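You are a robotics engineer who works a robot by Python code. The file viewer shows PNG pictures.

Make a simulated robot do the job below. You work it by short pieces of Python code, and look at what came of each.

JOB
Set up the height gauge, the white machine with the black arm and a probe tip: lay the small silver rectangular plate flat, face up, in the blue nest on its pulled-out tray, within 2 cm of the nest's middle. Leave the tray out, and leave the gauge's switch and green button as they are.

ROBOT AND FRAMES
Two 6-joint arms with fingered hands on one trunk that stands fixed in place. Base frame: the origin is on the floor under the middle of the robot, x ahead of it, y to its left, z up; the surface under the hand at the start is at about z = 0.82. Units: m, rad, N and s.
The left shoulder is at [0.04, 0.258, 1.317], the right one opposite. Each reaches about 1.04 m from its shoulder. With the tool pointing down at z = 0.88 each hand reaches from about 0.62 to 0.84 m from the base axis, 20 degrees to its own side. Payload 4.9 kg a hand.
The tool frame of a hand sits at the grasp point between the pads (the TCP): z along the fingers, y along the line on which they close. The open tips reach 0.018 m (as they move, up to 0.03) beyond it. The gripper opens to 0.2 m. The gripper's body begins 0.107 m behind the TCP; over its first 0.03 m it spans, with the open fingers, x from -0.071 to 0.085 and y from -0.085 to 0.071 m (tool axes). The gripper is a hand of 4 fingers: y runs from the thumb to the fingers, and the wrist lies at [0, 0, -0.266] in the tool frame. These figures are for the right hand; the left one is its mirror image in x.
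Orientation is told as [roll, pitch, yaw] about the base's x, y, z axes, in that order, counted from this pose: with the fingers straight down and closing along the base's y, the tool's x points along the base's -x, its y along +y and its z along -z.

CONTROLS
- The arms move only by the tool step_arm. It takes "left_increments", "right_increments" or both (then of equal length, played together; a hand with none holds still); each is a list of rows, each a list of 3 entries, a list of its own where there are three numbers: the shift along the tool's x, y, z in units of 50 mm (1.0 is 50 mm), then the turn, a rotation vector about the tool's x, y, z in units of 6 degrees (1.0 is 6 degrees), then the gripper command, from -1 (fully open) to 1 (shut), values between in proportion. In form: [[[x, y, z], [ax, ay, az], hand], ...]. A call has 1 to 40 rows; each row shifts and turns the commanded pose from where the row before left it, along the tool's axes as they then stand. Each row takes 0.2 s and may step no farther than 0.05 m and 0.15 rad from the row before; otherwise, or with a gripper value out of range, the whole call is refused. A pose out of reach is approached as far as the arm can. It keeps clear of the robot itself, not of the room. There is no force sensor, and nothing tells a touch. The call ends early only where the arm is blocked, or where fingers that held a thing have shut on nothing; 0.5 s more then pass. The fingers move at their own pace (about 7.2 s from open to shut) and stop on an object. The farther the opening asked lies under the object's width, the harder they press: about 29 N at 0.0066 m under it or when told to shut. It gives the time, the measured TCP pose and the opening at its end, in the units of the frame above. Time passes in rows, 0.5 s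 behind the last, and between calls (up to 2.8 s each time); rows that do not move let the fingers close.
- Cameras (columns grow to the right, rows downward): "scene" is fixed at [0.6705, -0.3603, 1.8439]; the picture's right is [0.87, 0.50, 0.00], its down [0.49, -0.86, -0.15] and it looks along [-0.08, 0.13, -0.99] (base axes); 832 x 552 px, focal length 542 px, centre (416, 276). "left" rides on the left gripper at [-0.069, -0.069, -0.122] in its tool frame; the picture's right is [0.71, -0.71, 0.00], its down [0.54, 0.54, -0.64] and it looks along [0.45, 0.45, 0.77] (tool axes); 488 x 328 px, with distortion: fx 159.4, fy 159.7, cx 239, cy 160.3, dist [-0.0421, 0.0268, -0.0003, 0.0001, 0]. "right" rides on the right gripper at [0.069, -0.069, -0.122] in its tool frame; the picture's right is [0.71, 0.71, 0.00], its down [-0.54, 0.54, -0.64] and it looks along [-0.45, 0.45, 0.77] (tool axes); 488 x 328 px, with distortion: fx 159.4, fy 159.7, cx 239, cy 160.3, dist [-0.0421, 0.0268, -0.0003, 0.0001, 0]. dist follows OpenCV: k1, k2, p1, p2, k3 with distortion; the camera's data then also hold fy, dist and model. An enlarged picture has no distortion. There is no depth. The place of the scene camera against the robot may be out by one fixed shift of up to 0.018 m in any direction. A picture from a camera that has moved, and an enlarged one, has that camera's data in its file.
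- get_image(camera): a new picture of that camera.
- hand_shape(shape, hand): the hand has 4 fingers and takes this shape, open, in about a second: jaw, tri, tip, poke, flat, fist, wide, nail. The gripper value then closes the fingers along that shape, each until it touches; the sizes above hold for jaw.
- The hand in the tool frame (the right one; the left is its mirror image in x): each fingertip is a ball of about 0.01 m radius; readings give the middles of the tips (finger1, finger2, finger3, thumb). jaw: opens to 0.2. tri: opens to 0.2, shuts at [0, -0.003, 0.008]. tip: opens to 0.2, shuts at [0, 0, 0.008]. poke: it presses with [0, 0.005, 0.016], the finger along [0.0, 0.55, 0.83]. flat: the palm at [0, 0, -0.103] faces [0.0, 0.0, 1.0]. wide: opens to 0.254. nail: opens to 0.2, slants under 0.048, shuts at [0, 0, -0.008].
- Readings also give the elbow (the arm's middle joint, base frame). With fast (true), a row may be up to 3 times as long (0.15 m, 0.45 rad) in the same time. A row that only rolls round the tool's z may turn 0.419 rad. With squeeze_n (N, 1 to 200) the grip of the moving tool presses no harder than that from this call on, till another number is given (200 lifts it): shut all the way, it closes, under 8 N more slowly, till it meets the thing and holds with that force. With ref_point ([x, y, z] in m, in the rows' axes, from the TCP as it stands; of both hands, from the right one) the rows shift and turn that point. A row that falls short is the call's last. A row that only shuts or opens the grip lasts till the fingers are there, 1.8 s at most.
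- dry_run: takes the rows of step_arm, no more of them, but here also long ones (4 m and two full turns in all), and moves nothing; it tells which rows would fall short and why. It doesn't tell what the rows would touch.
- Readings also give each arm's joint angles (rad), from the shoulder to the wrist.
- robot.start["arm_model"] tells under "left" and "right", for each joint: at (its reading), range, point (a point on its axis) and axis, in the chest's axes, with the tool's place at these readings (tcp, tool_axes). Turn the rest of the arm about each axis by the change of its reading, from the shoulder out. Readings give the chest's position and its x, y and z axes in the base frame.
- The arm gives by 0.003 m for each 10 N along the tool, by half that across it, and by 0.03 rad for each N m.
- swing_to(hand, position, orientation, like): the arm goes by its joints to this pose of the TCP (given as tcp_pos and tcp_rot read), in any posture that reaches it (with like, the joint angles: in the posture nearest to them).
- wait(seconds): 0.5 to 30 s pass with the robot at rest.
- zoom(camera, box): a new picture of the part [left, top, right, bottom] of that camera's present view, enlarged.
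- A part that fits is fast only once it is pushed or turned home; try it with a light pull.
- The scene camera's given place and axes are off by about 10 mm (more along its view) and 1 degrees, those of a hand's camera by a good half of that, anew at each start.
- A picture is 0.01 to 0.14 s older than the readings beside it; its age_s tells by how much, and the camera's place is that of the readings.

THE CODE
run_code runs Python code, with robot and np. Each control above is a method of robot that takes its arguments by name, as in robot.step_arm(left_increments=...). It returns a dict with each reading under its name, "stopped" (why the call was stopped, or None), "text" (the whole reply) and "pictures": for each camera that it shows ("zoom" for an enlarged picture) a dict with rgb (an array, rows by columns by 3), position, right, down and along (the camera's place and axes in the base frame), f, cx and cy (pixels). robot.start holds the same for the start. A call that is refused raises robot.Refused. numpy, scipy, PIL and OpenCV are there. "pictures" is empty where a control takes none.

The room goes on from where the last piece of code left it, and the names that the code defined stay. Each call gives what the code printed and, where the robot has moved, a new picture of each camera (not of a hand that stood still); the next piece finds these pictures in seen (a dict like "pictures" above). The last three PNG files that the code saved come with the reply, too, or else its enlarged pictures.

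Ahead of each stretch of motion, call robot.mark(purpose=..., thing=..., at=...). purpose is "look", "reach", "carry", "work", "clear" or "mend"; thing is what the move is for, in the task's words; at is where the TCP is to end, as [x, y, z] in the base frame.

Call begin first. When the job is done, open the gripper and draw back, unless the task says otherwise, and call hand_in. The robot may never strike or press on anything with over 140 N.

Request:
begin()

```text
The code runs in /workdir/runs/start0.
t: 0.0
left_tcp_pos: [0.7366, 0.0457, 1.0966]
left_tcp_rot: [0.003, -0.002, -0.435]
left_finger_gap: 0.1998
left_shape: jaw
left_fingertips: [[-0.1104, 0.0002, 0.0078], [0.0, 0.1104, 0.008], [0.1096, -0.0004, 0.0079], [0.0002, -0.1101, 0.0076]]
left_joint angles: [1.173, -0.33, 0.0, 0.855, 1.082, -2.784, 2.601]
left_elbow: [0.3774, 0.138, 1.2078]
right_tcp_pos: [0.4297, -0.4883, 1.2165]
right_tcp_rot: [0.0, -0.001, -0.434]
right_finger_gap: 0.2
right_shape: jaw
right_fingertips: [[0.1092, 0.0001, 0.0088], [-0.0002, 0.1086, 0.0081], [-0.1097, 0.0001, 0.0088], [0.0001, -0.1101, 0.0082]]
right_joint angles: [0.178, 1.958, 0.0, 1.97, -1.777, 1.937, 1.744]
right_elbow: [0.0463, -0.6043, 1.4596]
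chest position: [0.001, 0.0009, 1.3173]
chest axes: [[1.0, 0.0, 0.0], [0.0, 1.0, 0.0], [0.0, 0.0, 1.0]]
at 0 s; pictures: scene, right, left
```

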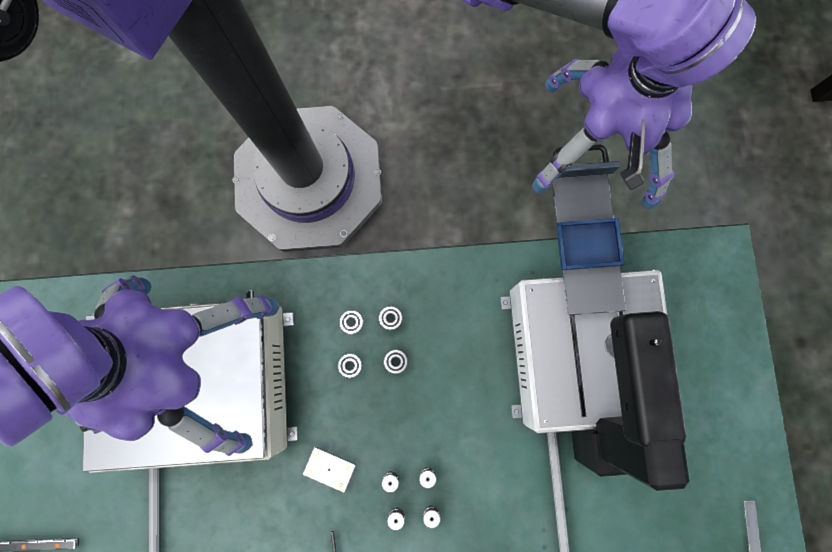

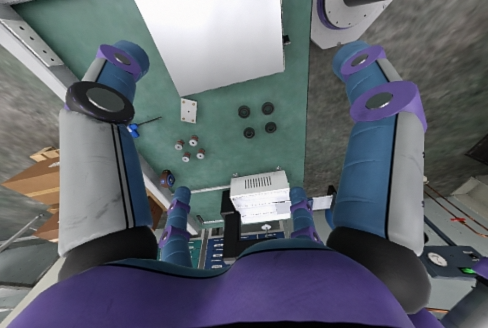

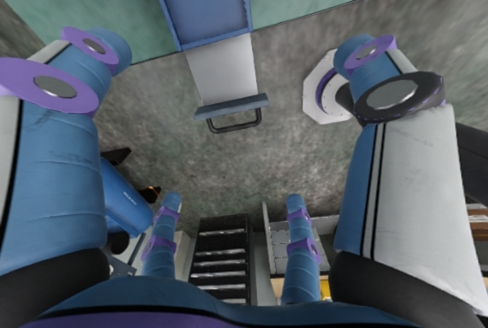

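```python
import numpy as np
from PIL import Image
print(robot.start.keys())
print(robot.start['text'] if 'text' in robot.start else '')
print(robot.start['arm_model'])
for k,p in robot.start['pictures'].items():
    print(k,{a:b for a,b in p.items() if a!='rgb'})
z1=robot.zoom(camera='scene',box=[280,430,390,510])
z2=robot.zoom(camera='scene',box=[490,130,720,340])
z3=robot.zoom(camera='right',box=[160,85,220,135])
for z in (z1,z2,z3): print({a:b for a,b in z['pictures']['zoom'].items() if a!='rgb'}, z['pictures']['zoom']['rgb'].shape)
```

```text
dict_keys(['stopped', 'text', 't', 'left_tcp_pos', 'left_tcp_rot', 'left_finger_gap', 'left_shape', 'left_fingertips', 'left_joint angles', 'left_elbow', 'right_tcp_pos', 'right_tcp_rot', 'right_finger_gap', 'right_shape', 'right_fingertips', 'right_joint angles', 'right_elbow', 'chest position', 'chest axes', 'pictures', 'arm_model'])
t: 0.0
left_tcp_pos: [0.7366, 0.0457, 1.0966]
left_tcp_rot: [0.003, -0.002, -0.435]
left_finger_gap: 0.1998
left_shape: jaw
left_fingertips: [[-0.1104, 0.0002, 0.0078], [0.0, 0.1104, 0.008], [0.1096, -0.0004, 0.0079], [0.0002, -0.1101, 0.0076]]
left_joint angles: [1.173, -0.33, 0.0, 0.855, 1.082, -2.784, 2.601]
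left_elbow: [0.3774, 0.138, 1.2078]
right_tcp_pos: [0.4297, -0.4883, 1.2165]
right_tcp_rot: [0.0, -0.001, -0.434]
right_finger_gap: 0.2
right_shape: jaw
right_fingertips: [[0.1092, 0.0001, 0.0088], [-0.0002, 0.1086, 0.0081], [-0.1097, 0.0001, 0.0088], [0.0001, -0.1101, 0.0082]]
right_joint angles: [0.178, 1.958, 0.0, 1.97, -1.777, 1.937, 1.744]
right_elbow: [0.0463, -0.6043, 1.4596]
chest position: [0.001, 0.0009, 1.3173]
chest axes: [[1.0, 0.0, 0.0], [0.0, 1.0, 0.0], [0.0, 0.0, 1.0]]
{'left': {'at': [1.17269, -0.32917, 0.0, 0.85434, 1.0821, -2.7838, 2.60089], 'range': [[-1.15192, 2.96706], [-0.40143, 2.56563], [0.0, 0.0], [0.03491, 2.51327], [-2.86234, 2.86234], [-2.86234, 2.86234], [-3.00197, 3.00197]], 'point': [[0.04, 0.1816, 0.0], [0.04, 0.2581, 0.0], [0.1377, 0.2219, -0.0411], [0.3782, 0.1375, -0.1067], [0.5016, 0.1025, -0.0778], [0.7357, 0.0451, 0.0451], [0.7358, 0.0451, -0.0099]], 'axis': [[0.0, -1.0, 0.0], [0.3877, 0.0, 0.9218], [0.0, 0.0, 0.0], [-0.2979, -0.9463, 0.1253], [-0.8653, 0.2122, -0.4542], [-0.8622, -0.0922, 0.4982], [-0.0023, -0.0001, 1.0]], 'slides': [False, False, False, False, False, False, False], 'tcp': [0.7363, 0.0451, -0.2206], 'tool_axes': [[-0.9072, 0.4206, -0.0021], [0.4206, 0.9072, 0.001], [0.0023, 0.0001, -1.0]]}, 'right': {'at': [0.17767, 1.95791, 0.0, 1.97013, -1.77605, 1.93697, 1.74446], 'range': [[-1.15192, 2.96706], [-0.40143, 2.56563], [0.0, 0.0], [0.03491, 2.51327], [-2.86234, 2.86234], [-2.86234, 2.86234], [-3.00197, 3.00197]], 'point': [[0.04, -0.1817, 0.0], [0.04, -0.2581, 0.0], [0.0325, -0.3618, 0.0416], [0.0473, -0.6037, 0.1444], [0.1766, -0.5858, 0.1602], [0.4289, -0.4884, 0.1652], [0.429, -0.4884, 0.1102]], 'axis': [[0.0, -1.0, 0.0], [-0.9842, 0.0, -0.1768], [0.0, 0.0, 0.0], [-0.1637, 0.3774, 0.9114], [0.9327, 0.3601, 0.0185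], [0.2231, 0.8368, -0.5], [0.0001, 0.0002, -1.0]], 'slides': [False, False, False, False, False, False, False], 'tcp': [0.429, -0.4883, -0.1005], 'tool_axes': [[-0.9072, 0.4207, 0.0], [0.4207, 0.9072, 0.0002], [0.0001, 0.0002, -1.0]]}}
scene {'position': array([ 0.6705, -0.3603,  1.8439]), 'right': array([0.8671, 0.498 , 0.    ]), 'down': array([ 0.4921, -0.8568, -0.1537]), 'along': array([-0.0766,  0.1333, -0.9881]), 'f': 541.6, 'cx': 416.0, 'cy': 276.0, 'age_s': 0.02}
right {'position': array([ 0.3371, -0.5212,  1.3383]), 'right': array([-0.3432,  0.9393,  0.0012]), 'down': array([0.7194, 0.262 , 0.6432]), 'along': array([ 0.6039,  0.2216, -0.7656]), 'f': 159.4, 'cx': 239.0, 'cy': 160.3, 'fy': 159.7, 'dist': array([-0.0421,  0.0268, -0.0003,  0.0001,  0.    ]), 'model': 'radial', 'age_s': 0.049}
left {'position': array([ 0.7702, -0.046 ,  1.2187]), 'right': array([-0.9385, -0.3452, -0.0039]), 'down': array([-0.2671,  0.7189,  0.6417]), 'along': array([-0.2187,  0.6033, -0.767 ]), 'f': 159.4, 'cx': 239.0, 'cy': 160.3, 'fy': 159.7, 'dist': array([-0.0421,  0.0268, -0.0003,  0.0001,  0.    ]), 'model': 'radial', 'age_s': 0.022}
{'position': array([ 0.6705, -0.3603,  1.8439]), 'right': array([0.8671, 0.498 , 0.    ]), 'down': array([ 0.4921, -0.8568, -0.1537]), 'along': array([-0.0766,  0.1333, -0.9881]), 'f': 3737.1, 'cx': 974.9, 'cy': -1062.6, 'age_s': 0.02} (552, 832, 3)
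{'position': array([ 0.6705, -0.3603,  1.8439]), 'right': array([0.8671, 0.498 , 0.    ]), 'down': array([ 0.4921, -0.8568, -0.1537]), 'along': array([-0.0766,  0.1333, -0.9881]), 'f': 1423.7, 'cx': -80.8, 'cy': 383.8, 'age_s': 0.02} (552, 832, 3)
{'position': array([ 0.3371, -0.5212,  1.3383]), 'right': array([-0.3432,  0.9393,  0.0012]), 'down': array([0.7194, 0.262 , 0.6432]), 'along': array([ 0.6039,  0.2216, -0.7656]), 'f': 1025.2, 'cx': 562.7, 'cy': 489.7, 'age_s': 0.049} (327, 488, 3)
at 0 s; pictures: 002_zoom.png, 003_zoom.png, 004_zoom.png
```

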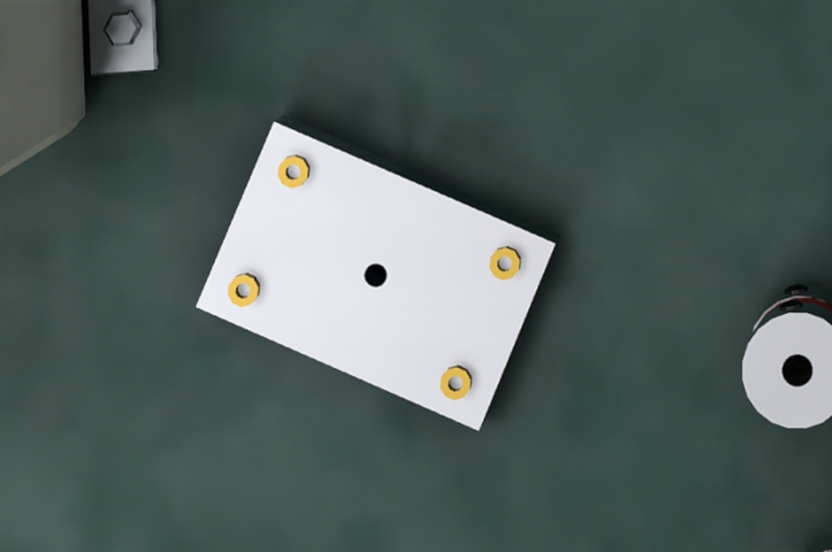

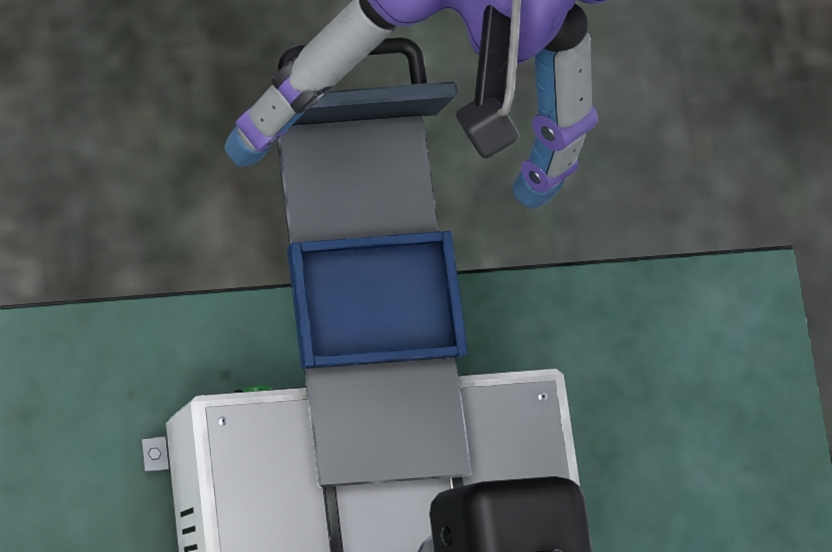

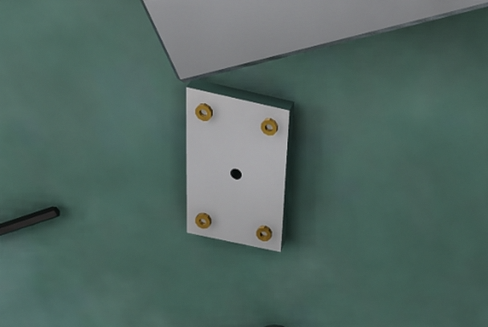

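```python
def ray(p,u,v):
    d=p['along']+p['right']*(u-p['cx'])/p['f']+p['down']*(v-p['cy'])/p.get('fy',p['f'])
    return np.array(p['position']),d/np.linalg.norm(d)
def onz(p,u,v,z):
    o,d=ray(p,u,v); return o+d*(z-o[2])/d[2]
def tri(*rs):
    A=np.zeros((3,3));b=np.zeros(3)
    for o,d in rs:
        M=np.eye(3)-np.outer(d,d);A+=M;b+=M@o
    x=np.linalg.solve(A,b)
    return x,[np.linalg.norm(np.cross(x-o,d)) for o,d in rs]
np.set_printoptions(precision=4,suppress=True)
P1=z1['pictures']['zoom'];P2=z2['pictures']['zoom'];P3=z3['pictures']['zoom']
s=[(274,122),(555,243),(479,430),(196,306),(375,275)]
r=[(187,87),(290,110),(280,251),(187,233),(236,174)]
for a,b in zip(s,r):
    print(tri(ray(P1,*a),ray(P3,*b)), onz(P1,*a,0.83))
z4=robot.zoom(camera='left',box=[140,0,290,140])
z5=robot.zoom(camera='right',box=[210,155,350,255])
z6=robot.zoom(camera='right',box=[100,60,300,200])
P4=z4['pictures']['zoom'];P5=z5['pictures']['zoom'];P6=z6['pictures']['zoom']
```

```text
(array([ 0.584 , -0.6235,  0.7705]), [np.float64(0.02281384445144808), np.float64(0.022813844451448097)]) [ 0.5891 -0.5869  0.83  ]
(array([ 0.6665, -0.624 ,  0.5717]), [np.float64(0.007314102649914521), np.float64(0.007314102649914758)]) [ 0.6685 -0.5763  0.83  ]
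(array([ 0.6681, -0.6083,  0.7872]), [np.float64(0.028910827502776997), np.float64(0.02891082750277701)]) [ 0.6752 -0.626   0.83  ]
(array([ 0.6002, -0.6146,  0.8959]), [np.float64(0.0035781271882881494), np.float64(0.003578127188287969)]) [ 0.5956 -0.6363  0.83  ]
(array([ 0.6291, -0.6183,  0.7674]), [np.float64(0.0033221379360540287), np.float64(0.0033221379360540435)]) [ 0.632  -0.6065  0.83  ]
at 0 s; pictures: 005_zoom.png, 006_zoom.png, 007_zoom.png
```

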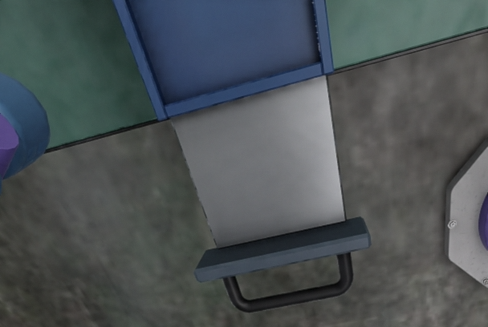

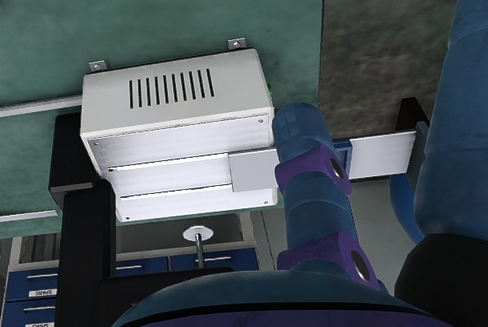

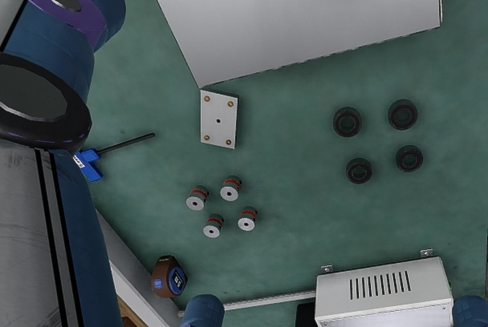

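```python
r=[(290,110),(280,251),(187,233),(187,87),(236,174)]
for a,b in zip(s,r):
    print(tri(ray(P1,*a),ray(P3,*b)))
import cv2
S=robot.start['pictures']['scene']
print('bearings')
for a,b in zip([(351,322),(390,318),(349,365),(395,361)],[(402,114),(409,159),(347,122),(359,171)]):
    print(tri(ray(S,*a),ray(P6,*b)))
print('spools')
for a,b in zip([(390,483),(428,479),(396,521),(431,518)],[(230,194),(246,224),(195,203),(212,231)]):
    print(tri(ray(S,*a),ray(P6,*b)))
print('bolts')
for a,b in zip([(506,303),(517,411)],[(237,44),(97,66)]):
    print(tri(ray(S,*a),ray(P5,*b)))
print('nest')
for a,b in zip([(289,243),(451,231)],[(333,73),(159,119)]):
    print(tri(ray(P2,*a),ray(P4,*b)))
z7=robot.zoom(camera='scene',box=[535,200,645,285]);P7=z7['pictures']['zoom']
z8=robot.zoom(camera='left',box=[150,0,270,70]);P8=z8['pictures']['zoom']
z9=robot.zoom(camera='right',box=[280,180,345,225]);P9=z9['pictures']['zoom']
```

```text
(array([ 0.5831, -0.597 ,  0.7649]), [np.float64(0.004353512301149658), np.float64(0.004353512301149608)])
(array([ 0.6677, -0.5857,  0.7699]), [np.float64(0.003442955111723634), np.float64(0.003442955111723828)])
(array([ 0.6753, -0.6394,  0.7689]), [np.float64(0.0025321004068518723), np.float64(0.002532100406851503)])
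(array([ 0.5904, -0.6517,  0.7625]), [np.float64(0.0029109544610949447), np.float64(0.0029109544610947165)])
(array([ 0.6291, -0.6183,  0.7674]), [np.float64(0.0033221379360540287), np.float64(0.0033221379360540435)])
bearings
(array([ 0.5178, -0.3527,  0.7774]), [np.float64(0.00829596785888864), np.float64(0.008295967858888583)])
(array([ 0.5811, -0.3083,  0.7837]), [np.float64(0.007871027506310453), np.float64(0.007871027506310267)])
(array([ 0.5589, -0.4272,  0.7749]), [np.float64(0.006686492031583477), np.float64(0.006686492031583485)])
(array([ 0.6328, -0.3761,  0.7785]), [np.float64(0.006510857038475441), np.float64(0.006510857038475606)])
spools
(array([ 0.7395, -0.5742,  0.7998]), [np.float64(0.0036059103723855212), np.float64(0.003605910372385307)])
(array([ 0.7968, -0.534 ,  0.7993]), [np.float64(0.002914015025685368), np.float64(0.002914015025685064)])
(array([ 0.7833, -0.6288,  0.7952]), [np.float64(0.0018627292117743067), np.float64(0.0018627292117738832)])
(array([ 0.8355, -0.5909,  0.7993]), [np.float64(0.002404149475253943), np.float64(0.002404149475253864)])
bolts
(array([ 0.7651, -0.1696,  0.7801]), [np.float64(0.006637310149066236), np.float64(0.006637310149066292)])
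(array([ 0.8863, -0.344 ,  0.7715]), [np.float64(0.003334224362991767), np.float64(0.00333422436299168)])
nest
(array([ 0.7571, -0.05  ,  0.978 ]), [np.float64(0.002590251434378562), np.float64(0.002590251434378694)])
(array([0.838 , 0.0014, 0.985 ]), [np.float64(0.0045786972457596145), np.float64(0.004578697245759919)])
at 0 s; pictures: 008_zoom.png, 009_zoom.png, 010_zoom.png
```

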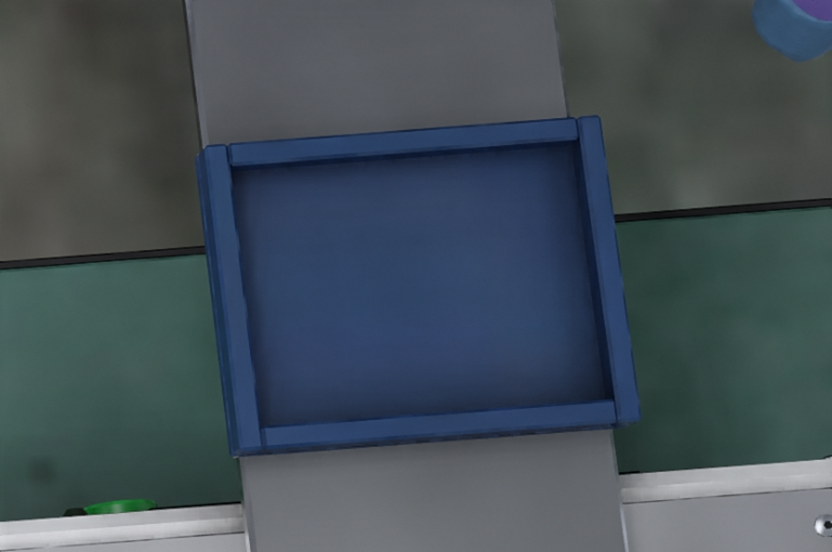

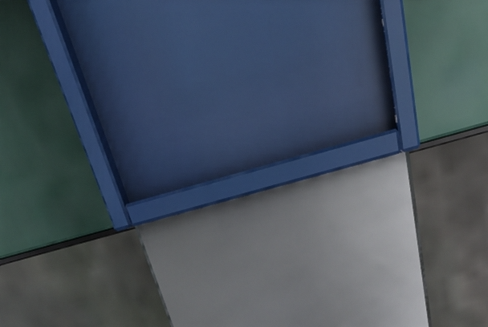

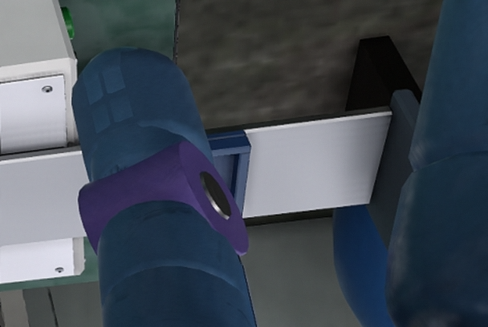

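```python
from scipy.spatial.transform import Rotation as Ro
R0=np.array([[-1,0,0],[0,1,0],[0,0,-1.]]).T
def Rtool(rpy): return Ro.from_euler('xyz',rpy).as_matrix()@R0
def proj(p,X):
    d=np.array(X)-p['position']; x=d@p['right']/(d@p['along']); y=d@p['down']/(d@p['along'])
    if 'dist' in p:
        k1,k2,p1,p2,k3=p['dist'];r2=x*x+y*y;s=1+k1*r2+k2*r2*r2
        x,y=x*s+2*p1*x*y+p2*(r2+2*x*x),y*s+p1*(r2+2*y*y)+2*p2*x*y
    return np.array([p['cx']+p['f']*x,p['cy']+p.get('fy',p['f'])*y])
st=robot.start
for h in ('left','right'):
    R=Rtool(st[h+'_tcp_rot']);print(R)
    for t in st[h+'_fingertips']:
        X=np.array(st[h+'_tcp_pos'])+R@np.array(t)
        print(h,X,proj(S,X),proj(st['pictures'][h],X))
print(proj(S,[0,0,0]),proj(S,[0,0,0.02]),proj(S,[0,0,0.8]))
def Z(cam,box): return robot.zoom(camera=cam,box=box)['pictures']['zoom']
Q1=Z('scene',[500,40,740,220]);Q2=Z('scene',[60,260,370,490]);Q3=Z('scene',[130,0,430,270])
```

```text
[[-0.9069  0.4214  0.0031]
 [ 0.4214  0.9069  0.0019]
 [-0.002   0.003  -1.    ]]
left [ 0.8368 -0.0006  1.089 ] [640.1971 199.5247] [130.4977  64.5451]
left [0.7831 0.1458 1.0889] [651.3489  99.5662] [181.0043 198.4827]
left [0.6371 0.0915 1.0885] [547.1948  83.593 ] [297.2197 198.344 ]
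left [ 0.69   -0.054   1.0887] [532.8329 181.7543] [348.5729  65.444 ]
[[-0.9073  0.4205  0.0009]
 [ 0.4205  0.9073 -0.0004]
 [-0.001   0.     -1.    ]]
right [ 0.3307 -0.4423  1.2076] [133.7788 276.6938] [344.1021  66.2312]
right [ 0.4756 -0.3899  1.2084] [260.2369 298.9442] [295.4807 198.0141]
right [ 0.5293 -0.5343  1.2078] [232.1743 431.9316] [180.7329 198.1501]
right [ 0.3833 -0.5882  1.2083] [ 99.1782 408.4984] [129.1189  65.5067]
[302.6929 175.8599] [301.5154 173.9437] [223.4907  46.9729]
at 0 s; pictures: 011_zoom.png, 012_zoom.png, 013_zoom.png
```

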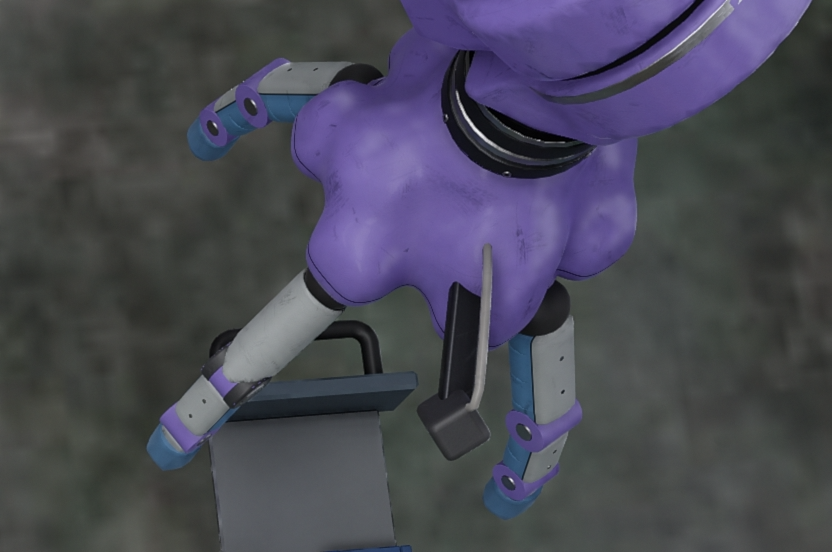

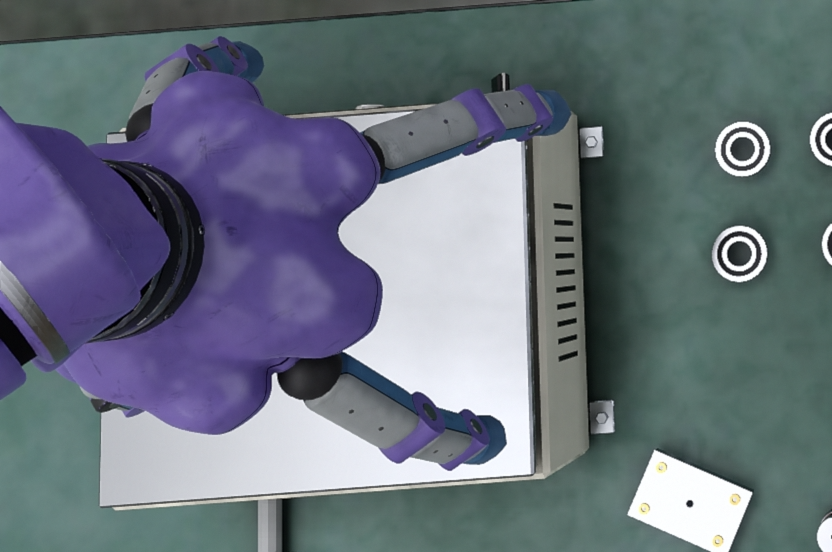

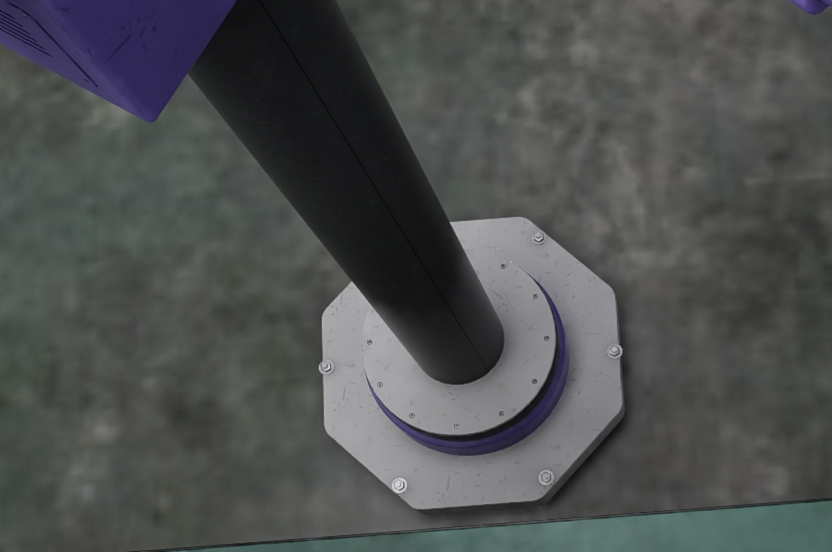

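```python
from scipy.optimize import least_squares
# observation: (camname, pic, u, v, pointname)
obs=[];known={}
def add(name,*l):
    for cam,p,uv in l: obs.append((cam,p,uv[0],uv[1],name))
def tipw(st,h,i): return np.array(st[h+'_tcp_pos'])+Rtool(st[h+'_tcp_rot'])@np.array(st[h+'_fingertips'][i])
for h,i,p,uv in [('left',3,Q1,(172,447)),('left',0,Q1,(508,495)),('left',2,Q1,(208,140)),('right',1,Q2,(545,113)),('right',2,Q2,(481,439)),('right',0,Q2,(241,63))]:
    n=f'{h}{i}';known[n]=(tipw(st,h,i),np.array([.002,.002,.002]));add(n,('scene',p,uv))
known['base']=(np.array([0,0,0.03]),np.array([.004,.004,.02]));add('base',('scene',Q3,(470.5,359)))
for i,(a,b) in enumerate(zip(s,r)): add(f'pl{i}',('scene',P1,a),('right',P3,b))
for i,(a,b) in enumerate(zip([(351,322),(390,318),(349,365),(395,361)],[(402,114),(409,159),(347,122),(359,171)])): add(f'be{i}',('scene',S,a),('right',P6,b))
for i,(a,b) in enumerate(zip([(390,483),(428,479),(396,521),(431,518)],[(230,194),(246,224),(195,203),(212,231)])): add(f'sp{i}',('scene',S,a),('right',P6,b))
add('bolt0',('scene',P2,(154,453)),('right',P5,(237,44)))
add('bolt1',('scene',S,(517,411)),('right',P5,(97,66)))
add('n0',('scene',P7,(205,147)),('left',P8,(419,148)),('right',P9,(250,146)))
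add('n1',('scene',P7,(600,116)),('left',P8,(114,229)))
add('scr0',('scene',P2,(222,421)),('right',P9,(48,89)))
add('scr1',('scene',P2,(543,397)),('right',P9,(60,270)))
def corr(p,c):
    M=np.array([p['right'],p['down'],p['along']]).T
    U,_,Vt=np.linalg.svd(M);M=U@Vt
    q=dict(p);q['position']=p['position']+M@c[:3];M2=M@Ro.from_rotvec(c[3:]).as_matrix()
    q['right'],q['down'],q['along']=M2.T;return q
cams=['scene','right','left']
sig={'scene':np.array([.010,.010,.014,.012,.012,.012]),'right':np.array([.004,.004,.005,.007,.007,.007]),'left':np.array([.004,.004,.005,.007,.007,.007])}
def BA(extra=None,verbose=True):
    names=sorted({o[4] for o in obs});X0=[]
    for n in names:
        if n in known: X0.append(known[n][0])
        else:
            rs=[ray(o[1],o[2],o[3]) for o in obs if o[4]==n]
            X0.append(tri(*rs)[0] if len(rs)>1 else rs[0][0]+rs[0][1]*0.9)
    def f(x):
        C={c:x[6*i:6*i+6] for i,c in enumerate(cams)};X=dict(zip(names,x[18:].reshape(-1,3)))
        res=[C[c]/sig[c] for c in cams]
        for n in known: res.append((X[n]-known[n][0])/known[n][1])
        cache={}
        for cam,p,u,v,n in obs:
            if id(p) not in cache: cache[id(p)]=corr(p,C[cam])
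            sg=np.hypot(1.0,p['f']*(0.0005 if cam=='scene' else 0.002))
            res.append((proj(cache[id(p)],X[n])-[u,v])/sg)
        if extra: res.append(np.array(extra(X)))
        return np.concatenate(res)
    sol=least_squares(f,np.r_[np.zeros(18),np.ravel(X0)],x_scale=0.01)
    x=sol.x;cov=np.linalg.pinv(sol.jac.T@sol.jac);sd=np.sqrt(np.diag(cov))
    C={c:x[6*i:6*i+6] for i,c in enumerate(cams)};X=dict(zip(names,x[18:].reshape(-1,3)))
    if verbose:
        print('cost',sol.cost,C)
        for n,d in zip(names,sd[18:].reshape(-1,3)): print(n,X[n],d)
    return C,X
def ex(X):
    e=[(X[f'pl{i}'][2]-X['pl4'][2])/.0003 for i in range(4)]
    e+=[(X[f'be{i}'][2]-X['be0'][2])/.001 for i in range(1,4)]
    e+=[(X[f'sp{i}'][2]-X['sp0'][2])/.001 for i in range(1,4)]
    e+=[(X['bolt0'][2]-X['bolt1'][2])/.0005,(X['n0'][2]-X['n1'][2])/.0005,(X['scr0'][2]-X['scr1'][2])/.0005]
    return e
C,X=BA(ex)
A1=Z('right',[150,170,330,260]);A2=Z('left',[140,170,330,260]);A3=Z('right',[170,90,206,128])
```

```text
cost 11.227420250830589 {'scene': array([-0.0019, -0.0073,  0.0038,  0.0008, -0.0122,  0.015 ]), 'right': array([-0.0028,  0.004 , -0.0025, -0.0108, -0.001 , -0.0013]), 'left': array([ 0.0023,  0.0002,  0.0072, -0.0023,  0.0084, -0.0066])}
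base [0.0004 0.0027 0.0394] [0.0037 0.0036 0.0154]
be0 [ 0.5096 -0.3585  0.8226] [0.0022 0.002  0.0066]
be1 [ 0.5709 -0.3156  0.8227] [0.0022 0.002  0.0066]
be2 [ 0.5475 -0.4293  0.8226] [0.0023 0.002  0.0066]
be3 [ 0.6185 -0.3811  0.8226] [0.0023 0.002  0.0066]
bolt0 [ 0.7468 -0.1839  0.8184] [0.002 0.002 0.007]
bolt1 [ 0.8583 -0.3521  0.8184] [0.0031 0.0021 0.007 ]
left0 [ 0.8379 -0.0009  1.0891] [0.0013 0.0014 0.0019]
left2 [0.6359 0.0908 1.0881] [0.0012 0.0015 0.0018]
left3 [ 0.6909 -0.055   1.0883] [0.0011 0.0012 0.0019]
n0 [ 0.7493 -0.0456  0.956 ] [0.0014 0.0022 0.0053]
n1 [0.8352 0.01   0.9561] [0.0019 0.0026 0.0053]
pl0 [ 0.5672 -0.5874  0.8254] [0.002  0.0024 0.0069]
pl1 [ 0.647  -0.5778  0.8254] [0.002  0.0024 0.0069]
pl2 [ 0.6532 -0.6277  0.8254] [0.0021 0.0027 0.0069]
pl3 [ 0.5731 -0.6373  0.8254] [0.0021 0.0028 0.0069]
pl4 [ 0.6101 -0.6077  0.8254] [0.002  0.0025 0.0069]
right0 [ 0.33   -0.4412  1.2078] [0.0015 0.0013 0.0019]
right1 [ 0.4753 -0.3889  1.2084] [0.0012 0.0011 0.0019]
right2 [ 0.5296 -0.5354  1.208 ] [0.0013 0.0013 0.0019]
scr0 [ 0.7659 -0.1638  0.934 ] [0.0017 0.0019 0.0059]
scr1 [ 0.9379 -0.0508  0.934 ] [0.0026 0.0026 0.006 ]
sp0 [ 0.7163 -0.5685  0.847 ] [0.0025 0.0026 0.0068]
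sp1 [ 0.7707 -0.5308  0.8469] [0.0027 0.0024 0.0068]
sp2 [ 0.7558 -0.619   0.8469] [0.0027 0.0029 0.0068]
sp3 [ 0.8067 -0.5846  0.847 ] [0.0029 0.0027 0.0068]
at 0 s; pictures: 014_zoom.png, 015_zoom.png, 016_zoom.png
```

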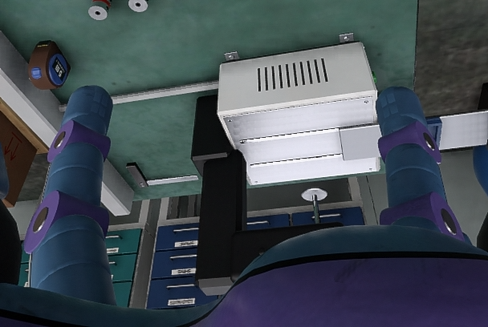

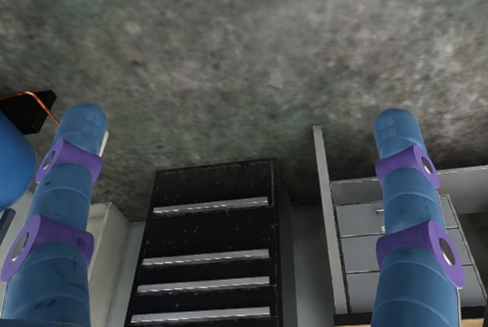

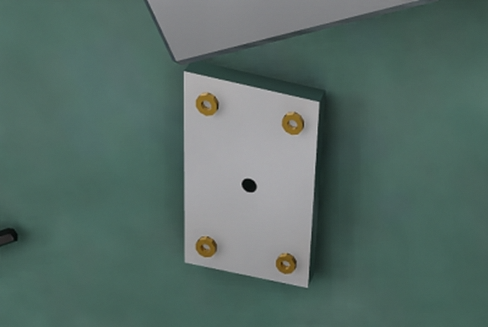

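```python
add('pl0b',('right',A3,(326,89)))
add('pl0',('right',A3,(320,101)))
# neighbouring machine's top corners
add('m0',('scene',Q2,(533,475)),('right',P3,(181,78)))
def ex2(X):
    return ex(X)+[(X['pl0b'][2]-0.82)/.003,(X['pl0b'][0]-X['pl0'][0])/.0002,(X['pl0b'][1]-X['pl0'][1])/.0002]
C,X=BA(ex2)
cs=lambda p:corr(p,C['scene']);cr=lambda p:corr(p,C['right']);cl=lambda p:corr(p,C['left'])
zt=X['n0'][2]
out=[onz(cs(P7),*a,zt) for a in [(205,147),(600,116),(639,420),(238,449)]]
inn=[onz(cs(P7),*a,zt) for a in [(231,165),(579,139),(614,401),(261,428)]]
for L in (out,inn):
    print(np.array(L),np.mean(L,0),[(np.linalg.norm(L[i]-L[i-1]).round(4),np.degrees(np.arctan2(*(L[i]-L[i-1])[1::-1])).round(1)) for i in range(4)])
B1=Z('left',[225,0,265,45]);B2=Z('right',[300,190,324,214]);B3=Z('scene',[550,210,600,245])
```

```text
cost 11.734468296685368 {'scene': array([-0.0017, -0.0071,  0.0039,  0.0011, -0.0125,  0.0153]), 'right': array([-0.0025,  0.0057, -0.0024, -0.0123, -0.0013, -0.0026]), 'left': array([ 0.0029,  0.0005,  0.0055, -0.002 ,  0.0086, -0.0063])}
base [0.0003 0.0028 0.0407] [0.0037 0.0035 0.0152]
be0 [ 0.5103 -0.3587  0.8274] [0.0021 0.0019 0.0042]
be1 [ 0.5712 -0.316   0.8274] [0.0021 0.002  0.0043]
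be2 [ 0.548  -0.4291  0.8274] [0.0022 0.0019 0.0043]
be3 [ 0.6185 -0.3811  0.8274] [0.0022 0.0019 0.0043]
bolt0 [ 0.7463 -0.1848  0.823 ] [0.0019 0.0017 0.0049]
bolt1 [ 0.8572 -0.3521  0.823 ] [0.0029 0.002  0.0049]
left0 [ 0.8379 -0.001   1.0891] [0.0013 0.0014 0.0019]
left2 [0.6359 0.0908 1.0881] [0.0012 0.0015 0.0018]
left3 [ 0.6909 -0.0551  1.0883] [0.0011 0.0012 0.0019]
m0 [ 0.5166 -0.6118  0.9501] [0.0018 0.0019 0.0036]
n0 [ 0.749  -0.0467  0.9589] [0.0013 0.0019 0.0042]
n1 [0.8345 0.0086 0.959 ] [0.0017 0.0022 0.0042]
pl0 [ 0.5673 -0.586   0.8309] [0.0019 0.0019 0.0036]
pl0b [ 0.5673 -0.586   0.819 ] [0.002  0.0019 0.0028]
pl1 [ 0.6468 -0.5765  0.8309] [0.002  0.0019 0.0036]
pl2 [ 0.653  -0.6261  0.8309] [0.002  0.0021 0.0036]
pl3 [ 0.5733 -0.6356  0.8309] [0.002  0.0021 0.0036]
pl4 [ 0.6101 -0.6062  0.8309] [0.002  0.002  0.0036]
right0 [ 0.3299 -0.4411  1.2078] [0.0015 0.0013 0.0019]
right1 [ 0.4753 -0.3889  1.2084] [0.0012 0.0011 0.0019]
right2 [ 0.5295 -0.5353  1.208 ] [0.0013 0.0013 0.0019]
scr0 [ 0.7654 -0.1646  0.9377] [0.0016 0.0016 0.0044]
scr1 [ 0.9366 -0.0521  0.9376] [0.0022 0.0022 0.0044]
sp0 [ 0.7158 -0.5673  0.8521] [0.0024 0.0022 0.0041]
sp1 [ 0.7699 -0.5299  0.8521] [0.0025 0.0022 0.0041]
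sp2 [ 0.755  -0.6176  0.852 ] [0.0026 0.0024 0.0041]
sp3 [ 0.8057 -0.5833  0.8521] [0.0027 0.0024 0.0041]
[[ 0.7493 -0.047   0.9589]
 [ 0.8341  0.0091  0.9589]
 [ 0.8773 -0.0576  0.9589]
 [ 0.7921 -0.1132  0.9589]] [ 0.8132 -0.0522  0.9589] [(np.float64(0.0789), np.float64(122.9)), (np.float64(0.1017), np.float64(33.5)), (np.float64(0.0795), np.float64(-57.1)), (np.float64(0.1017), np.float64(-146.8))]
[[ 0.7573 -0.048   0.9589]
 [ 0.8321  0.0011  0.9589]
 [ 0.8696 -0.0562  0.9589]
 [ 0.7948 -0.1056  0.9589]] [ 0.8134 -0.0522  0.9589] [(np.float64(0.0687), np.float64(123.1)), (np.float64(0.0895), np.float64(33.3)), (np.float64(0.0685), np.float64(-56.7)), (np.float64(0.0897), np.float64(-146.6))]
at 0 s; pictures: 017_zoom.png, 018_zoom.png, 019_zoom.png
```

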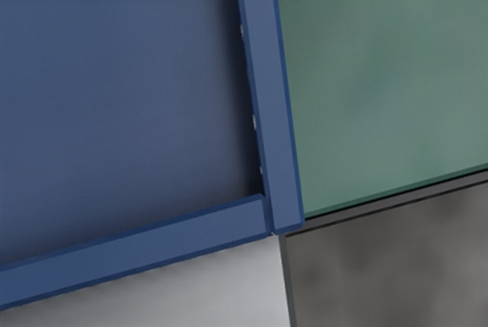

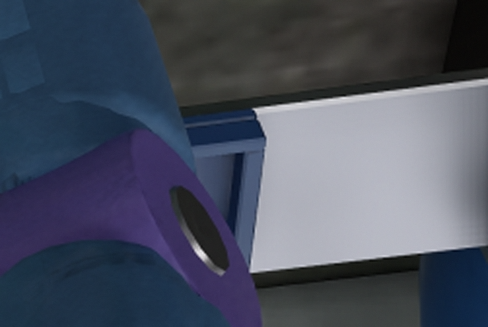

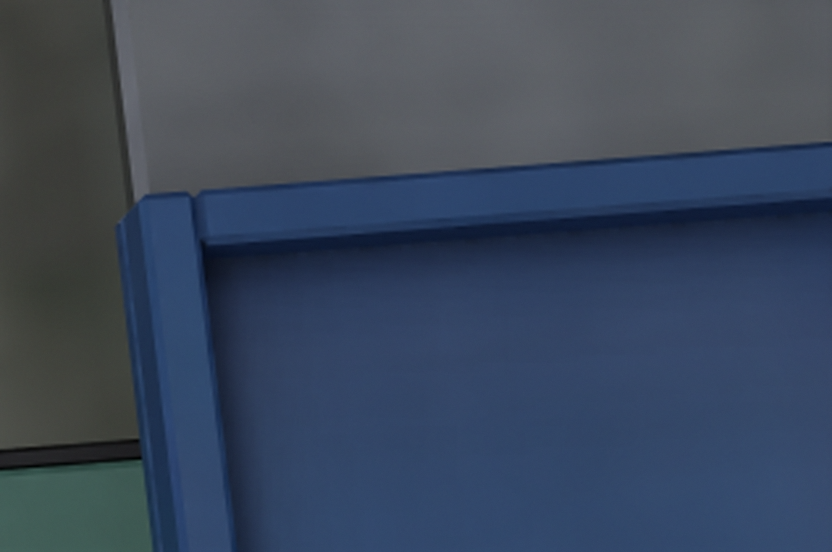

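```python
RC=st['pictures']['right']
def rayd(p,u,v):
    if 'dist' not in p: return ray(p,u,v)
    K=np.array([[p['f'],0,p['cx']],[0,p['fy'],p['cy']],[0,0,1]])
    x,y=cv2.undistortPoints(np.array([[[u,v]]],float),K,np.array(p['dist']))[0,0]
    d=p['along']+p['right']*x+p['down']*y
    return np.array(p['position']),d/np.linalg.norm(d)
R=Rtool(st['right_tcp_rot']);T=np.array(st['right_tcp_pos'])
for uv,off in [((378,101),-.014),((362,60),-.012),((349,60),0),((385,270),0)]:
    o,d=rayd(cr(RC),*uv);o=R.T@(o-T);d=R.T@d
    print(uv,o+d*(off-o[1])/d[1])
print('machine',[onz(cs(Q2),*a) for a in [(533,475,.95),(100,506,.95),(544,479,.945),(588,452,.82),(577,120,.82)]])
for z in (1.10,1.15,1.2): print('gauge arm',z,[onz(cs(S),*a,z) for a in [(622,315),(667,312),(685,440),(640,445)]])
G1=Z('scene',[560,290,720,500]);G2=Z('right',[205,190,305,265])
def rows_for(p0,R0_,poses,grips):
    rows=[];p=np.array(p0);Rr=R0_
    for (q,Rq),g in zip(poses,grips):
        rows.append([(Rr.T@(q-p)/0.05).tolist(),(Ro.from_matrix(Rr.T@Rq).as_rotvec()/np.radians(6)).tolist(),float(g)])
        p,Rr=np.array(q),Rq
    return rows
def Ryt(yaw,tilt=0): # tilt>0: wrist leans back toward -(cos yaw, sin yaw)
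    return Ro.from_euler('z',yaw,degrees=True).as_matrix()@Ro.from_euler('y',-tilt,degrees=True).as_matrix()@R0
print(Ryt(33,10)[:,2])
for tl in (0,6,8,10,12):
    poses=[(np.array([.61,-.606,1.0]),Ryt(24)),(np.array([.61,-.606,.84]),Ryt(24)),(np.array([.61,-.606,1.0]),Ryt(24)),(np.array([.68,-.14,1.02]),Ryt(40,tl)),(np.array([.8134,-.052,1.0]),Ryt(40,tl)),(np.array([.8134,-.052,.975]),Ryt(40,tl))]
    print(tl,robot.dry_run(right_increments=rows_for(T,R,poses,[-1]*6))['text'])
```

```text
(378, 101) [ 0.0889 -0.014  -0.0654]
(362, 60) [ 0.1028 -0.012  -0.0286]
(349, 60) [0.1083 0.     0.0037]
(385, 270) [ 0.058   0.     -0.1132]
machine [array([ 0.5166, -0.6118,  0.95  ]), array([ 0.2756, -0.7694,  0.95  ]), array([ 0.5235, -0.6118,  0.945 ]), array([ 0.5227, -0.6144,  0.82  ]), array([ 0.3838, -0.4023,  0.82  ])]
gauge arm 1.1 [array([ 0.8709, -0.1694,  1.1   ]), array([ 0.9224, -0.1361,  1.1   ]), array([ 1.0144, -0.2777,  1.1   ]), array([ 0.9658, -0.3121,  1.1   ])]
gauge arm 1.15 [array([ 0.857 , -0.1819,  1.15  ]), array([ 0.905 , -0.1509,  1.15  ]), array([ 0.9908, -0.2829,  1.15  ]), array([ 0.9455, -0.315 ,  1.15  ])]
gauge arm 1.2 [array([ 0.8431, -0.1944,  1.2   ]), array([ 0.8877, -0.1656,  1.2   ]), array([ 0.9673, -0.288 ,  1.2   ]), array([ 0.9253, -0.3178,  1.2   ])]
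[ 0.1456  0.0946 -0.9848]
0 right hand would fall short: row 2, 3, 4, 5, 6 (row 2: joint 1 at its end (1 is at the shoulder); short by 0.046 m and 0.0 rad; no clear posture reaches the last pose from here; it does with the tool turned by [0.332, -0.401, 0.0] rad about the base axes)
right fingertips at the last pose, as now bent (base frame): [[0.729, -0.122, 0.967], [0.743, 0.032, 0.967], [0.896, 0.018, 0.967], [0.883, -0.136, 0.967]]
6 right hand would fall short: row 2, 3, 4, 5, 6 (row 2: joint 1 at its end (1 is at the shoulder); short by 0.046 m and 0.0 rad; no clear posture reaches the last pose from here; it does with the tool turned by [0.332, -0.401, 0.0] rad about the base axes)
right fingertips at the last pose, as now bent (base frame): [[0.73, -0.121, 0.955], [0.743, 0.032, 0.967], [0.896, 0.018, 0.978], [0.884, -0.136, 0.967]]
8 right hand would fall short: row 2, 3, 4, 5, 6 (row 2: joint 1 at its end (1 is at the shoulder); short by 0.046 m and 0.0 rad; no clear posture reaches the last pose from here; it does with the tool turned by [0.175, -0.192, 0.0] rad about the base axes)
right fingertips at the last pose, as now bent (base frame): [[0.731, -0.121, 0.952], [0.743, 0.032, 0.967], [0.896, 0.018, 0.982], [0.884, -0.136, 0.967]]
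10 right hand would fall short: row 2, 3, 4, 5, 6 (row 2: joint 1 at its end (1 is at the shoulder); short by 0.046 m and 0.0 rad; no clear posture reaches the last pose from here; it does with the tool turned by [0.175, -0.192, 0.0] rad about the base axes)
right fingertips at the last pose, as now bent (base frame): [[0.731, -0.12, 0.948], [0.744, 0.032, 0.967], [0.896, 0.018, 0.986], [0.884, -0.135, 0.967]]
12 right hand would fall short: row 2, 3, 4, 5, 6 (row 2: joint 1 at its end (1 is at the shoulder); short by 0.046 m and 0.0 rad; no clear posture reaches the last pose from here; it does with the tool turned by [0.175, -0.192, 0.0] rad about the base axes)
right fingertips at the last pose, as now bent (base frame): [[0.732, -0.119, 0.944], [0.744, 0.033, 0.967], [0.895, 0.018, 0.989], [0.884, -0.135, 0.967]]
at 0 s; pictures: scene, 020_zoom.png, 021_zoom.png
```

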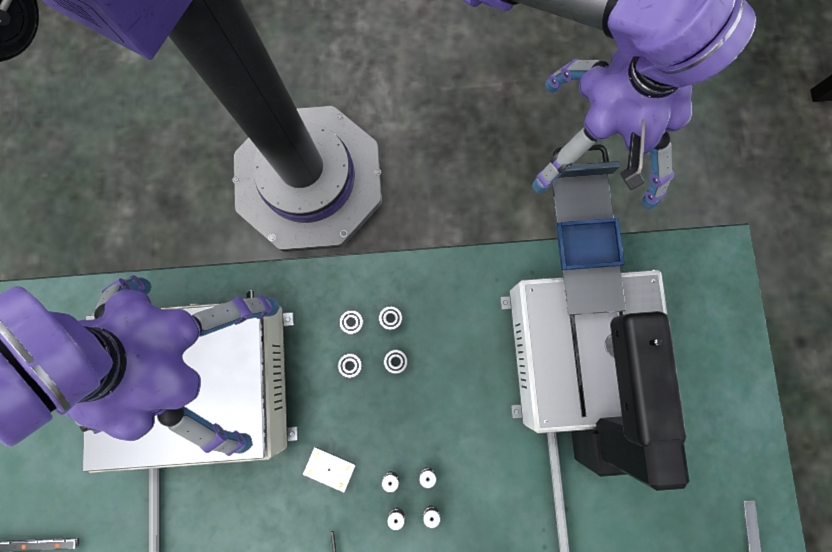

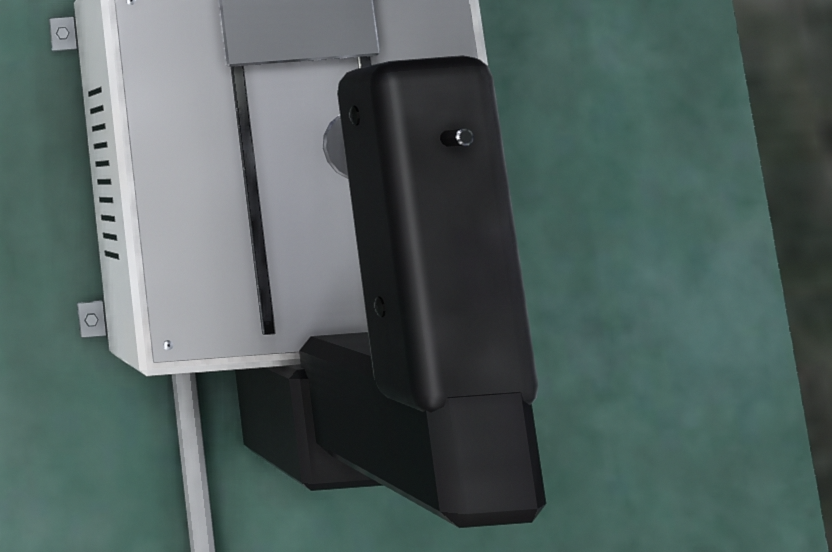

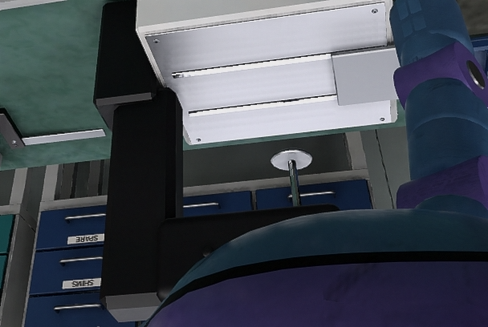

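```python
AM=st['arm_model'];CH=np.array([0.0005,0.0003,1.3172])
IDX=[0,1,3,4,5,6]
def fk(h,q,full=False):
    m=AM[h];Rr=np.eye(3);t=np.zeros(3);pts=[];axs=[]
    for i in range(7):
        a=np.array(m['axis'][i]);p=np.array(m['point'][i])
        pts.append(Rr@p+t+CH);axs.append(Rr@a)
        if i==2: continue
        a=a/np.linalg.norm(a);th=q[i]-m['at'][i]
        K=np.array([[0,-a[2],a[1]],[a[2],0,-a[0]],[-a[1],a[0],0]])
        Ri=np.eye(3)+np.sin(th)*K+(1-np.cos(th))*K@K
        t=t+Rr@(p-Ri@p);Rr=Rr@Ri
    A=np.array(m['tool_axes']).T;U,_,Vt=np.linalg.svd(A);A=U@Vt
    P=Rr@np.array(m['tcp'])+t+CH
    return (P,Rr@A,np.array(pts),np.array(axs)) if full else (P,Rr@A)
def ik(h,p,Rt,q0,lim=True,it=60):
    q=np.array(q0,float);rg=np.array(AM[h]['range'])
    for _ in range(it):
        P,Rr,pts,axs=fk(h,q,True)
        e=np.r_[p-P,0.3*Ro.from_matrix(Rt@Rr.T).as_rotvec()]
        if np.linalg.norm(e)<1e-5: break
        J=np.array([np.r_[np.cross(axs[i],P-pts[i]),0.3*axs[i]] for i in IDX]).T
        dq=np.linalg.solve(J.T@J+1e-5*np.eye(6),J.T@e);dq*=min(1,0.5/np.abs(dq).max())
        q[IDX]+=dq
        if lim: q=np.clip(q,rg[:,0],rg[:,1])
    return q,np.linalg.norm(e)
rng=np.random.default_rng(0)
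def allik(h,p,Rt,n=40):
    rg=np.array(AM[h]['range']);out=[]
    for _ in range(n):
        q,e=ik(h,np.array(p),Rt,rng.uniform(rg[:,0],rg[:,1]))
        if e<1e-4 and not any(np.abs(q-o).max()<.05 for o in out): out.append(q)
    return sorted(out,key=lambda q:(round(q[0],2),q[4]))
print(fk('right',st['right_joint angles']))
for nm,p,Rt in [('start',T,R),('above',[.61,-.606,1.0],Ryt(24)),('plate',[.61,-.606,.84],Ryt(24)),('plate t',[.61,-.606,.84],Ryt(24,10))]+[(f'nest{t}',[.8134,-.052,.975],Ryt(33,t)) for t in (8,10,12,15,20,25,30)]:
    print(nm)
    for q in allik('right',p,Rt): print('  ',q,fk('right',q,True)[2][3])
```

```text
(array([ 0.4296, -0.4883,  1.2169]), array([[-0.9073,  0.4204,  0.0008],
       [ 0.4204,  0.9073, -0.0008],
       [-0.001 , -0.0004, -1.    ]]))
start
   [ 0.1781  1.9562  0.      1.9702 -1.7786  1.9376  1.7442] [ 0.0478 -0.6036  1.461 ]
   [ 0.1771  1.9579  0.      1.9699  2.6217 -1.9357 -0.1403] [ 0.0479 -0.6034  1.4616]
above
   [-0.898   2.4416  0.      1.2208 -0.8178  1.1284  0.5729] [ 0.2841 -0.4983  1.4695]
   [ 0.7179  0.6999  0.      1.2203  1.6927 -2.6769 -1.1071] [ 0.2529 -0.4982  1.1237]
   [ 0.7176  0.7001  0.      1.2207  2.5768  2.677  -0.2231] [ 0.2529 -0.4982  1.1237]
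plate
   [ 0.5786  0.6192  0.      1.0487  1.2346 -2.109  -1.5639] [ 0.2341 -0.4744  1.0806]
plate t
   [ 0.4348  0.7209  0.      1.1772  1.3669 -1.8994 -1.6312] [ 0.1883 -0.5041  1.0767]
nest8
   [ 1.2533 -0.2491  0.      0.3971  2.5249  1.851   0.6397] [ 0.3943 -0.1657  1.2354]
   [ 1.2552 -0.249   0.      0.3936  0.5557 -1.8489 -1.3298] [ 0.3945 -0.1658  1.2361]
nest10
   [ 1.1739 -0.2497  0.      0.541   0.5739 -1.8985 -1.3167] [ 0.3867 -0.1655  1.2076]
   [ 1.1727 -0.2498  0.      0.5432  2.4954  1.8998  0.6049] [ 0.3865 -0.1655  1.2072]
nest12
   [ 1.1158 -0.2497  0.      0.644   0.584  -1.9178 -1.3167] [ 0.3797 -0.1655  1.1877]
nest15
   [ 1.0458 -0.249   0.      0.7645  0.5927 -1.9228 -1.3275] [ 0.3699 -0.1658  1.1643]
nest20
   [ 0.9512 -0.2465  0.      0.9195  0.5995 -1.8976 -1.3603] [ 0.3541 -0.1667  1.1337]
   [ 0.9506 -0.2466  0.      0.9205  2.5224  1.898   0.5627] [ 0.354  -0.1666  1.1335]
nest25
   [ 0.871  -0.2425  0.      1.0418  0.603  -1.8479 -1.4037] [ 0.3387 -0.1681  1.1089]
   [ 0.8704 -0.2426  0.      1.0427  2.5744  1.8482  0.5678] [ 0.3386 -0.1681  1.1088]
nest30
   [ 0.7992 -0.237   0.      1.1423  0.6066 -1.782  -1.4537] [ 0.3233 -0.1701  1.0877]
   [ 0.7986 -0.2371  0.      1.1431  2.6398  1.7821  0.5796] [ 0.3232 -0.1701  1.0876]
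at 0 s; pictures: none, as the robot has not moved
```

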